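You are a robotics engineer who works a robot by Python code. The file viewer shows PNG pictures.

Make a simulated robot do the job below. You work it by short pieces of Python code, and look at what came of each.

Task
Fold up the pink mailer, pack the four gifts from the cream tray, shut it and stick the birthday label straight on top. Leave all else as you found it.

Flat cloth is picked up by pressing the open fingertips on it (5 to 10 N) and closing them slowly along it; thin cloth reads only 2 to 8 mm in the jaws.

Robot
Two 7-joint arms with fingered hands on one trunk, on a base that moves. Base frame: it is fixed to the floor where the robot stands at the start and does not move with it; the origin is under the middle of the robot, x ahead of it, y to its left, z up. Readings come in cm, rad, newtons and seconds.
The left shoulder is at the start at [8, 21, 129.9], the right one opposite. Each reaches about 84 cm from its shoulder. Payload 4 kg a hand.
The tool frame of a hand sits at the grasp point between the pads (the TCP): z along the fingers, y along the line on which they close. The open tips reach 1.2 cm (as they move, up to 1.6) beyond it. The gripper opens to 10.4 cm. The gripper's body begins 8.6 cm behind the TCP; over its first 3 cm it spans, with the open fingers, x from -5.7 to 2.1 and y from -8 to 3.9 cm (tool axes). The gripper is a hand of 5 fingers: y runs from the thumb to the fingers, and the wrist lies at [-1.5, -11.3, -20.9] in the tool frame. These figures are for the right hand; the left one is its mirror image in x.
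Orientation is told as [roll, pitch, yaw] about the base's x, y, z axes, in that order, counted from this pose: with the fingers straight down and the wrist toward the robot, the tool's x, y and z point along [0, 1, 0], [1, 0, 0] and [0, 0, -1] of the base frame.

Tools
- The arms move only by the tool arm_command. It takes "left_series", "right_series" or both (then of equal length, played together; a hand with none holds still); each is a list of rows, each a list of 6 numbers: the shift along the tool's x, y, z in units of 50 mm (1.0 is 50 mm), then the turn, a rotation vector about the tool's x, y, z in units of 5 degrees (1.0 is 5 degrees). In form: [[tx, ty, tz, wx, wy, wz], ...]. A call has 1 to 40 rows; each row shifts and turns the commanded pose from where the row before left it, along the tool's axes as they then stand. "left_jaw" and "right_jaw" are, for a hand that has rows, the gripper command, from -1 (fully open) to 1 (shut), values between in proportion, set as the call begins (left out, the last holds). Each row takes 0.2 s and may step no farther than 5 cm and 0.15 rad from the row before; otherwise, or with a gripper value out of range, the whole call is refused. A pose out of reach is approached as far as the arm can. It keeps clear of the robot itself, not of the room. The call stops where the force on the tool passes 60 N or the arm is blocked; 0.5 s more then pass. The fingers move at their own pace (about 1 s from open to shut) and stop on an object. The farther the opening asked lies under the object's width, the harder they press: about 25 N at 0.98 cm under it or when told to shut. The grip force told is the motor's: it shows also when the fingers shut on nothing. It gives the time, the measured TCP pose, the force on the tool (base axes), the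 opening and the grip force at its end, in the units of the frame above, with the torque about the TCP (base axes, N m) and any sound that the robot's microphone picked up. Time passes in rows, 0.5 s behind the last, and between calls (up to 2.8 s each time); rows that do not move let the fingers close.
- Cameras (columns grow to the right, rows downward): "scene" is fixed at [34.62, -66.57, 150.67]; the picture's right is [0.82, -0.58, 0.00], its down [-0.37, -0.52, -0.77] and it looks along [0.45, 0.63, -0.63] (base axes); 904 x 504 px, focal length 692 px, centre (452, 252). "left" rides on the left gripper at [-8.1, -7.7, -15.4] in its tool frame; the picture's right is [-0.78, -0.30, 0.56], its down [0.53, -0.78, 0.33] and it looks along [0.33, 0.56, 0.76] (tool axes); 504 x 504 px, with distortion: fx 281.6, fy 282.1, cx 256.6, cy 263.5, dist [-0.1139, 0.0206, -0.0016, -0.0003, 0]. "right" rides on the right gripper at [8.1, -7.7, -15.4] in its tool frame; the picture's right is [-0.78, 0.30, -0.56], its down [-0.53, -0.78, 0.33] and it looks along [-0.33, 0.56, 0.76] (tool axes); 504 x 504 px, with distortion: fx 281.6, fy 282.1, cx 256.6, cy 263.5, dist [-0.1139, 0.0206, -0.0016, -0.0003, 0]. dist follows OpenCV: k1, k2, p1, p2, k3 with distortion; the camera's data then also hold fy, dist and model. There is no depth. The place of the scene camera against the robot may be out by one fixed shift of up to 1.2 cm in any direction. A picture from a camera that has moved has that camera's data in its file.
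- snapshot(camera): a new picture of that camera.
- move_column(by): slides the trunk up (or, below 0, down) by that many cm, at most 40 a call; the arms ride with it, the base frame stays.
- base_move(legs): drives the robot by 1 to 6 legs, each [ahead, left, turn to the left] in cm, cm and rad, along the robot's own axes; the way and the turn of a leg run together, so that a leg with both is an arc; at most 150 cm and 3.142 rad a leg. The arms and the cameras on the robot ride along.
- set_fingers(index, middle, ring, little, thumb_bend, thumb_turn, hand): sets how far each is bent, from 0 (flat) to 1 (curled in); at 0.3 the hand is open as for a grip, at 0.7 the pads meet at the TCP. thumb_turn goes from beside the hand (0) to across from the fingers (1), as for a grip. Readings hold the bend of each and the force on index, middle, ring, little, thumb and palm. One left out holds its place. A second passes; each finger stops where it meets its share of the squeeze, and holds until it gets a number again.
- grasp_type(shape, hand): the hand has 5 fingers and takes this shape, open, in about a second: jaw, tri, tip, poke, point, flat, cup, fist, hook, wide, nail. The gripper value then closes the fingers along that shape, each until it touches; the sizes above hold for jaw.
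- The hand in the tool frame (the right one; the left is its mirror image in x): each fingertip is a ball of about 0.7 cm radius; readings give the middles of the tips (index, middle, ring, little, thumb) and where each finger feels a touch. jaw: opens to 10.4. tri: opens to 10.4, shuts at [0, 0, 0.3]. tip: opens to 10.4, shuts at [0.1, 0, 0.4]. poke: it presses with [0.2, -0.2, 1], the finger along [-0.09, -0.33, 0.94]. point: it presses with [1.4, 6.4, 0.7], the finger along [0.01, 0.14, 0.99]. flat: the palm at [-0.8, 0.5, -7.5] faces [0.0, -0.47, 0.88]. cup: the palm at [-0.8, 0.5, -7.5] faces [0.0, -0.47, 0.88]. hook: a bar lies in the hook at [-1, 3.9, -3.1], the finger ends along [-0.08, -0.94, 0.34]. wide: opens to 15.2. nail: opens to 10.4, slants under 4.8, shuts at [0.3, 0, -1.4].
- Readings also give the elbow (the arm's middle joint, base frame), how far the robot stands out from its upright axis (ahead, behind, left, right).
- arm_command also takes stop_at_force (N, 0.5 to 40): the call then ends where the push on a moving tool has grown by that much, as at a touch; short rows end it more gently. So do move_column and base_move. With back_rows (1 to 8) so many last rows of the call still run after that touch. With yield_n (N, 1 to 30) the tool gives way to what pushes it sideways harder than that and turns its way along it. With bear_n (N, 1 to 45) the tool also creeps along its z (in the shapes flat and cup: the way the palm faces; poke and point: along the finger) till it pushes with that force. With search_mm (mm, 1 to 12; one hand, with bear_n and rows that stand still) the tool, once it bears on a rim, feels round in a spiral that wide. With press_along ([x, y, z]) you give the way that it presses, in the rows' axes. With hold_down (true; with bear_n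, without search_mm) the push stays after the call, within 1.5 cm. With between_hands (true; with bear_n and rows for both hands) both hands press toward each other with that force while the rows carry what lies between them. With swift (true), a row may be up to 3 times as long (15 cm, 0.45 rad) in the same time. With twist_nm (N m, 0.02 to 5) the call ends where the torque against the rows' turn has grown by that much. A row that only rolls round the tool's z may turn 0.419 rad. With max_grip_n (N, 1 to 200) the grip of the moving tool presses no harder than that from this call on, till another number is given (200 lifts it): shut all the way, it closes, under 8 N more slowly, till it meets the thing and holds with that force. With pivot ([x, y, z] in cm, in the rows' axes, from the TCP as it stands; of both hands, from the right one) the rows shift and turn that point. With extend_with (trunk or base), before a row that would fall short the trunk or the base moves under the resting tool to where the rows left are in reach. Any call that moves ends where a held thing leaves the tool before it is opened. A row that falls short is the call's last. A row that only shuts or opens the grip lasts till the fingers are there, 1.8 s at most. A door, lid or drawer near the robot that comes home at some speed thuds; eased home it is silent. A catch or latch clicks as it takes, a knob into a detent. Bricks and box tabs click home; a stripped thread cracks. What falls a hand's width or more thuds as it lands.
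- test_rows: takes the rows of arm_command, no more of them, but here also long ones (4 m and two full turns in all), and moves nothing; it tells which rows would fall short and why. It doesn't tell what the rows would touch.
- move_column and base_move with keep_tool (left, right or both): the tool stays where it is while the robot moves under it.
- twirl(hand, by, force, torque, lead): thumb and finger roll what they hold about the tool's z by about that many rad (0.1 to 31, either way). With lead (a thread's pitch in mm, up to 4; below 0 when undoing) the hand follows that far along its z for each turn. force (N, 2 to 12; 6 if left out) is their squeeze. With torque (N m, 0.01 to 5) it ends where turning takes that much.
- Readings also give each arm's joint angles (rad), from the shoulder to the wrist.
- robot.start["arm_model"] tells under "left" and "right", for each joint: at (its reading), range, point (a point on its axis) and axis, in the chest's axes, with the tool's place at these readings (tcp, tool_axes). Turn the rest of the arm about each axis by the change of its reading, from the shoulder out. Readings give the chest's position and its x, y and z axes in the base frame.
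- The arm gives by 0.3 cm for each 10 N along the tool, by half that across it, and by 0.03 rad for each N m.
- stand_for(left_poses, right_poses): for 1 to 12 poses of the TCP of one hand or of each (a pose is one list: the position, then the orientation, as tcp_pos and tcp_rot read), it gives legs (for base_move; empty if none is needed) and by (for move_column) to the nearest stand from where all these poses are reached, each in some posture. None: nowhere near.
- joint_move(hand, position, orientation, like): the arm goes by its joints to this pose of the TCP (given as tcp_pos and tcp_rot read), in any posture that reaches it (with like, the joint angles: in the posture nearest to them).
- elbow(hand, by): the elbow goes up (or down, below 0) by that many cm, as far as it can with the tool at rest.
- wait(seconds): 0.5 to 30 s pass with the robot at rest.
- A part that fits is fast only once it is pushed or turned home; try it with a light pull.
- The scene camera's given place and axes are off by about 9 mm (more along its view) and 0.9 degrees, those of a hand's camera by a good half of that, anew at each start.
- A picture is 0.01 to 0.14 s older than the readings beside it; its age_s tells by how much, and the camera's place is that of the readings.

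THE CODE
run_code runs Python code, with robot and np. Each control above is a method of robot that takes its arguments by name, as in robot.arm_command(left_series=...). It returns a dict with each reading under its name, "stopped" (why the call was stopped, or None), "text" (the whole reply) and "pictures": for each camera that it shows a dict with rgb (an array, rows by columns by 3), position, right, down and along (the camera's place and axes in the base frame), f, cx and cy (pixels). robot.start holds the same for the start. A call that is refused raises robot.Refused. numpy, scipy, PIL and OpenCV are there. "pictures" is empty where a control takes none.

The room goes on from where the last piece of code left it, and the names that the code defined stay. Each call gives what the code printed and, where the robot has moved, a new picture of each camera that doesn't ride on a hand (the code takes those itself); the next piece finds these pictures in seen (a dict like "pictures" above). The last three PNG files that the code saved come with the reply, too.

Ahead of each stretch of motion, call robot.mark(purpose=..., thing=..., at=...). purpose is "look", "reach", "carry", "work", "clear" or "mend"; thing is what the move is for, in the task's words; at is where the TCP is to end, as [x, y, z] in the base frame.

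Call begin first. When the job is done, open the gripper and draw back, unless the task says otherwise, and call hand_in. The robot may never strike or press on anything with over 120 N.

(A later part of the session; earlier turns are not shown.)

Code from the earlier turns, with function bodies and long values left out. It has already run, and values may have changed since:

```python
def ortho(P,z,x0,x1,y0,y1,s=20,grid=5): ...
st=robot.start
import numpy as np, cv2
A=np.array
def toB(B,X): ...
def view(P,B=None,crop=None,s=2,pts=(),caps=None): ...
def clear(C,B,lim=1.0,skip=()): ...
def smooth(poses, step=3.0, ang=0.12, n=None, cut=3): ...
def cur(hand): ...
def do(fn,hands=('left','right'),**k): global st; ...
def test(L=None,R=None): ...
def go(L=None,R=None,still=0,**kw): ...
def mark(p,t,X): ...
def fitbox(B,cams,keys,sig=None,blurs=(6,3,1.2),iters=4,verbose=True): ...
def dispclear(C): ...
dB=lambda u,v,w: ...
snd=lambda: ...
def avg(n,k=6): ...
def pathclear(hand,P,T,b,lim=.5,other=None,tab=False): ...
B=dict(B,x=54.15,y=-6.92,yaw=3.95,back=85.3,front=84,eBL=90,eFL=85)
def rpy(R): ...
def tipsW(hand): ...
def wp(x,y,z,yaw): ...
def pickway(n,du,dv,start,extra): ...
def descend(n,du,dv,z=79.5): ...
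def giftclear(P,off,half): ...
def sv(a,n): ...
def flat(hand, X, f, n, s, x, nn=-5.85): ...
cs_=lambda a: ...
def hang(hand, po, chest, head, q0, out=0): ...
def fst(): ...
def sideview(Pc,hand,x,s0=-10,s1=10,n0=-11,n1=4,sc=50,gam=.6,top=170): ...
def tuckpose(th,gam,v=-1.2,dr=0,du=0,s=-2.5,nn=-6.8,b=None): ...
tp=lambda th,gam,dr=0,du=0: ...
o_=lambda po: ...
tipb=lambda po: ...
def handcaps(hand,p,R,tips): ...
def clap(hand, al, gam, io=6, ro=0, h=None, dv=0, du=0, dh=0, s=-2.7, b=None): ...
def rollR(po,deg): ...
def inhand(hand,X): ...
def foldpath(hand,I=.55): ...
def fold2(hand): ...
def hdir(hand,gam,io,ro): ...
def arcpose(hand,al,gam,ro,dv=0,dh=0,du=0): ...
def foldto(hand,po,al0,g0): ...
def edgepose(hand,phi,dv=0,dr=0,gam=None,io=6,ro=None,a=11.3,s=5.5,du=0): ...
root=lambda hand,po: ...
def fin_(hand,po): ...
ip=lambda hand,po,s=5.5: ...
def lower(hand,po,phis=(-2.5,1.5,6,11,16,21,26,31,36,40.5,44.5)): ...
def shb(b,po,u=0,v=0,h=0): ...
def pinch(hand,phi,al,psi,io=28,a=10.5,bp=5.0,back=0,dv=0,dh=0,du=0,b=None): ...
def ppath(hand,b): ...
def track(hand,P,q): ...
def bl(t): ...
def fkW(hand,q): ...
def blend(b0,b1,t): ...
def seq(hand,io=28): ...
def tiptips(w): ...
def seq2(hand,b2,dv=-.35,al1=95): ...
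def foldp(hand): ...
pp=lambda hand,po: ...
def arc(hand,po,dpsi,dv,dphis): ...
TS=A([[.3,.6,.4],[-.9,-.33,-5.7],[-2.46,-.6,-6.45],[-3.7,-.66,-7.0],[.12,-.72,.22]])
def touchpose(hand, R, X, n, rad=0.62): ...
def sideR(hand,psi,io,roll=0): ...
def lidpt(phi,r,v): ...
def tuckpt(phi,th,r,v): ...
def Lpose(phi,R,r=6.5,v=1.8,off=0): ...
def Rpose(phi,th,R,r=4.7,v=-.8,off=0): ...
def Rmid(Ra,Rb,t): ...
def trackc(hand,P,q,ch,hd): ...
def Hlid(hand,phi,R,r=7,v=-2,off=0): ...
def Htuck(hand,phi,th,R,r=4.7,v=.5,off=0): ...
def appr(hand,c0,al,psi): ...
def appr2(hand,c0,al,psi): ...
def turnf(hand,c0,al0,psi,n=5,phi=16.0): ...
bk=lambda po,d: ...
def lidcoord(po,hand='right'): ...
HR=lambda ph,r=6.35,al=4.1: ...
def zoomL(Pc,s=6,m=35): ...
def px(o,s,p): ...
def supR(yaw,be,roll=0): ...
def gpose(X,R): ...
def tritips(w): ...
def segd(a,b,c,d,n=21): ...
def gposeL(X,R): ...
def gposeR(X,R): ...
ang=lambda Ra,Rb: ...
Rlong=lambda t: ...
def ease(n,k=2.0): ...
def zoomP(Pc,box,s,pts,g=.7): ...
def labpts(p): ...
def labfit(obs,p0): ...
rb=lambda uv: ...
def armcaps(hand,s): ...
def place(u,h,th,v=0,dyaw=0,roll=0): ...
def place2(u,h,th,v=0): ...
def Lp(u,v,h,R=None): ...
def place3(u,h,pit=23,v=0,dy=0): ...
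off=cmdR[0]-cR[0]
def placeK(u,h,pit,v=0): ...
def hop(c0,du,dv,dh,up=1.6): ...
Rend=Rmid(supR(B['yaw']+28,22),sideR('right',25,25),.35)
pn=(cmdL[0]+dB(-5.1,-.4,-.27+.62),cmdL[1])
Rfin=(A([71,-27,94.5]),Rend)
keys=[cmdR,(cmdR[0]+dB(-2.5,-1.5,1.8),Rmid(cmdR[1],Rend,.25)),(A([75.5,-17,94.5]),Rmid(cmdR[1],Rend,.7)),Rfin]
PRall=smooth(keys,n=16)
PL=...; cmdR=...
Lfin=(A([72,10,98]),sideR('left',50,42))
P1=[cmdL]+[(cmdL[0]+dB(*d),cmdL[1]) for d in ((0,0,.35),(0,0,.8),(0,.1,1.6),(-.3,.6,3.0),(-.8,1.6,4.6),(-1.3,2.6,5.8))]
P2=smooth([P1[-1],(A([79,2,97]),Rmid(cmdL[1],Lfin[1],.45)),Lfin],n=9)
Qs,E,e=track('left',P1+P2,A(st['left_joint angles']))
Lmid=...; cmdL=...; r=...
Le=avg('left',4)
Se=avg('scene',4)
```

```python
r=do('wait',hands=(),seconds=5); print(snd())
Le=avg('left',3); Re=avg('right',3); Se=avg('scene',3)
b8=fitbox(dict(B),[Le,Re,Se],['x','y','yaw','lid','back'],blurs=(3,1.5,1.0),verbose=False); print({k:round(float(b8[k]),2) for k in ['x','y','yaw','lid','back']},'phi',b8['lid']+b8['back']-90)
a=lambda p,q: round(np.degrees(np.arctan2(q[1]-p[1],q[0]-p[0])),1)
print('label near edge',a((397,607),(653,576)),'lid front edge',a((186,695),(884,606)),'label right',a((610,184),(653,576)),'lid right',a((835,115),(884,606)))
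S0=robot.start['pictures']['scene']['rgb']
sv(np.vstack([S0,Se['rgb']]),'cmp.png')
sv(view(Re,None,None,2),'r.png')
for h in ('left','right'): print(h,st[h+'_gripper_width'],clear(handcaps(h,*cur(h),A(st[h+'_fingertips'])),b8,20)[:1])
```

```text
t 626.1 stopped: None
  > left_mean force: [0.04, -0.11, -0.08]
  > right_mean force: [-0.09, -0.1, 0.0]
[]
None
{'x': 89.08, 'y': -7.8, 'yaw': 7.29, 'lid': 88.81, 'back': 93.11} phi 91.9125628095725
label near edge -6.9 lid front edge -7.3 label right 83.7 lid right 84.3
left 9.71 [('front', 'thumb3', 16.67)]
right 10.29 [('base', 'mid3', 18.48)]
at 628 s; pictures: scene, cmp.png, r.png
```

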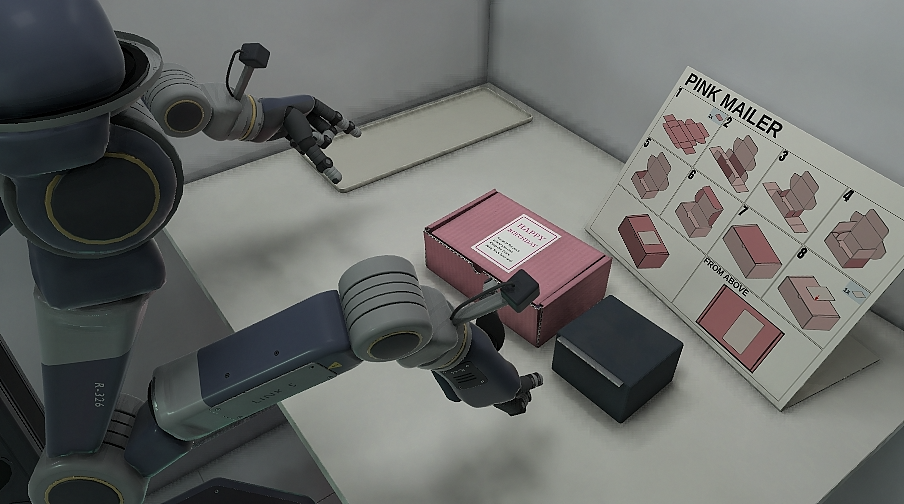

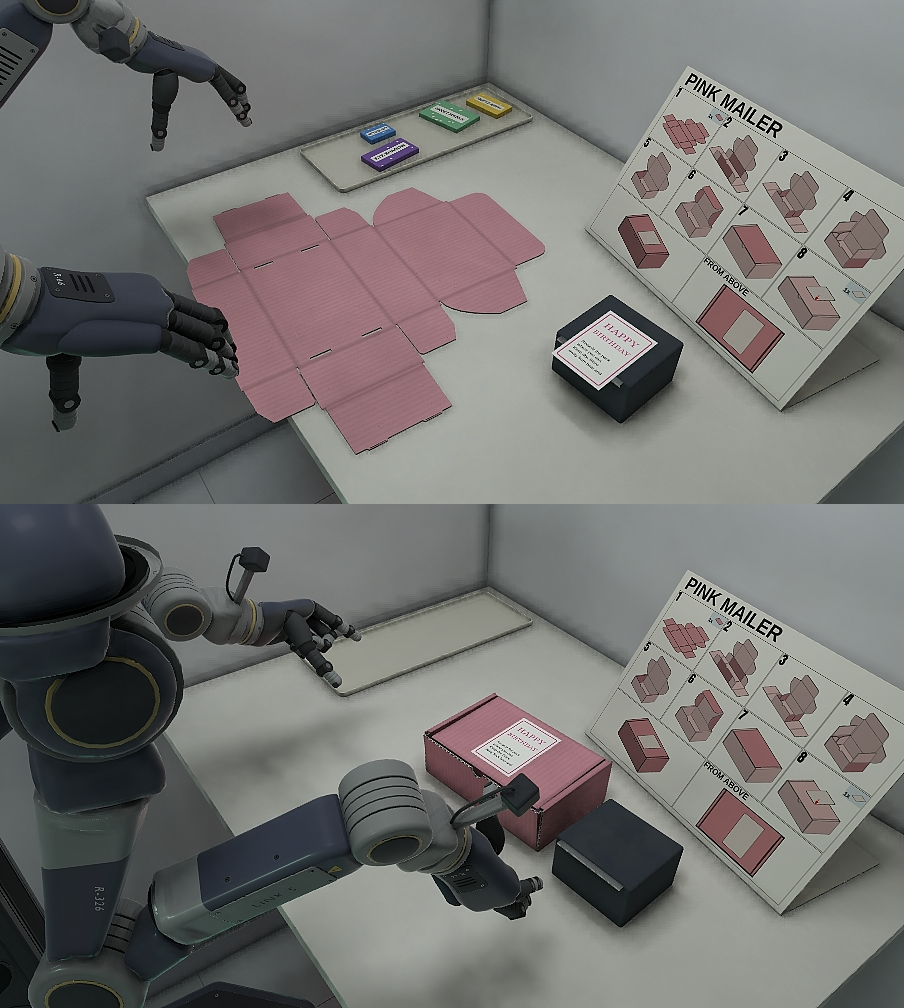

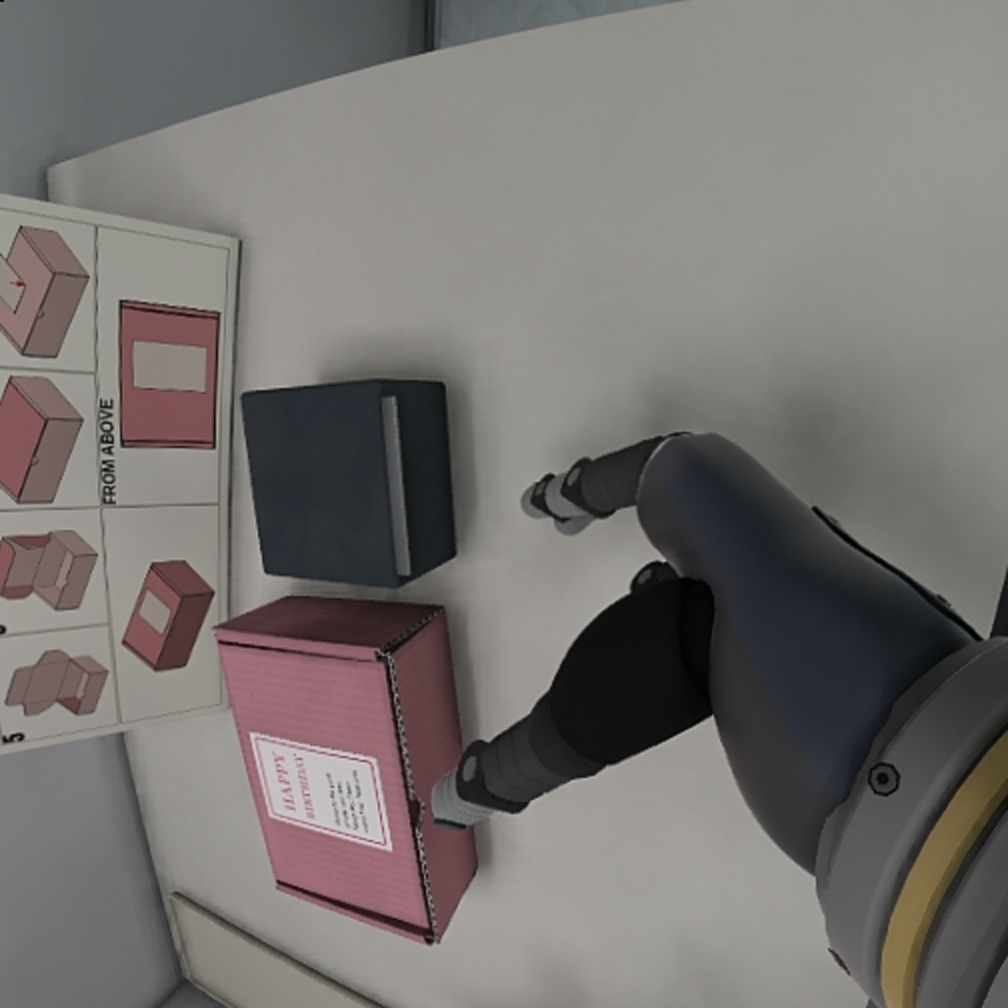

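Request:
hand_in()

```text
Handed in.
```

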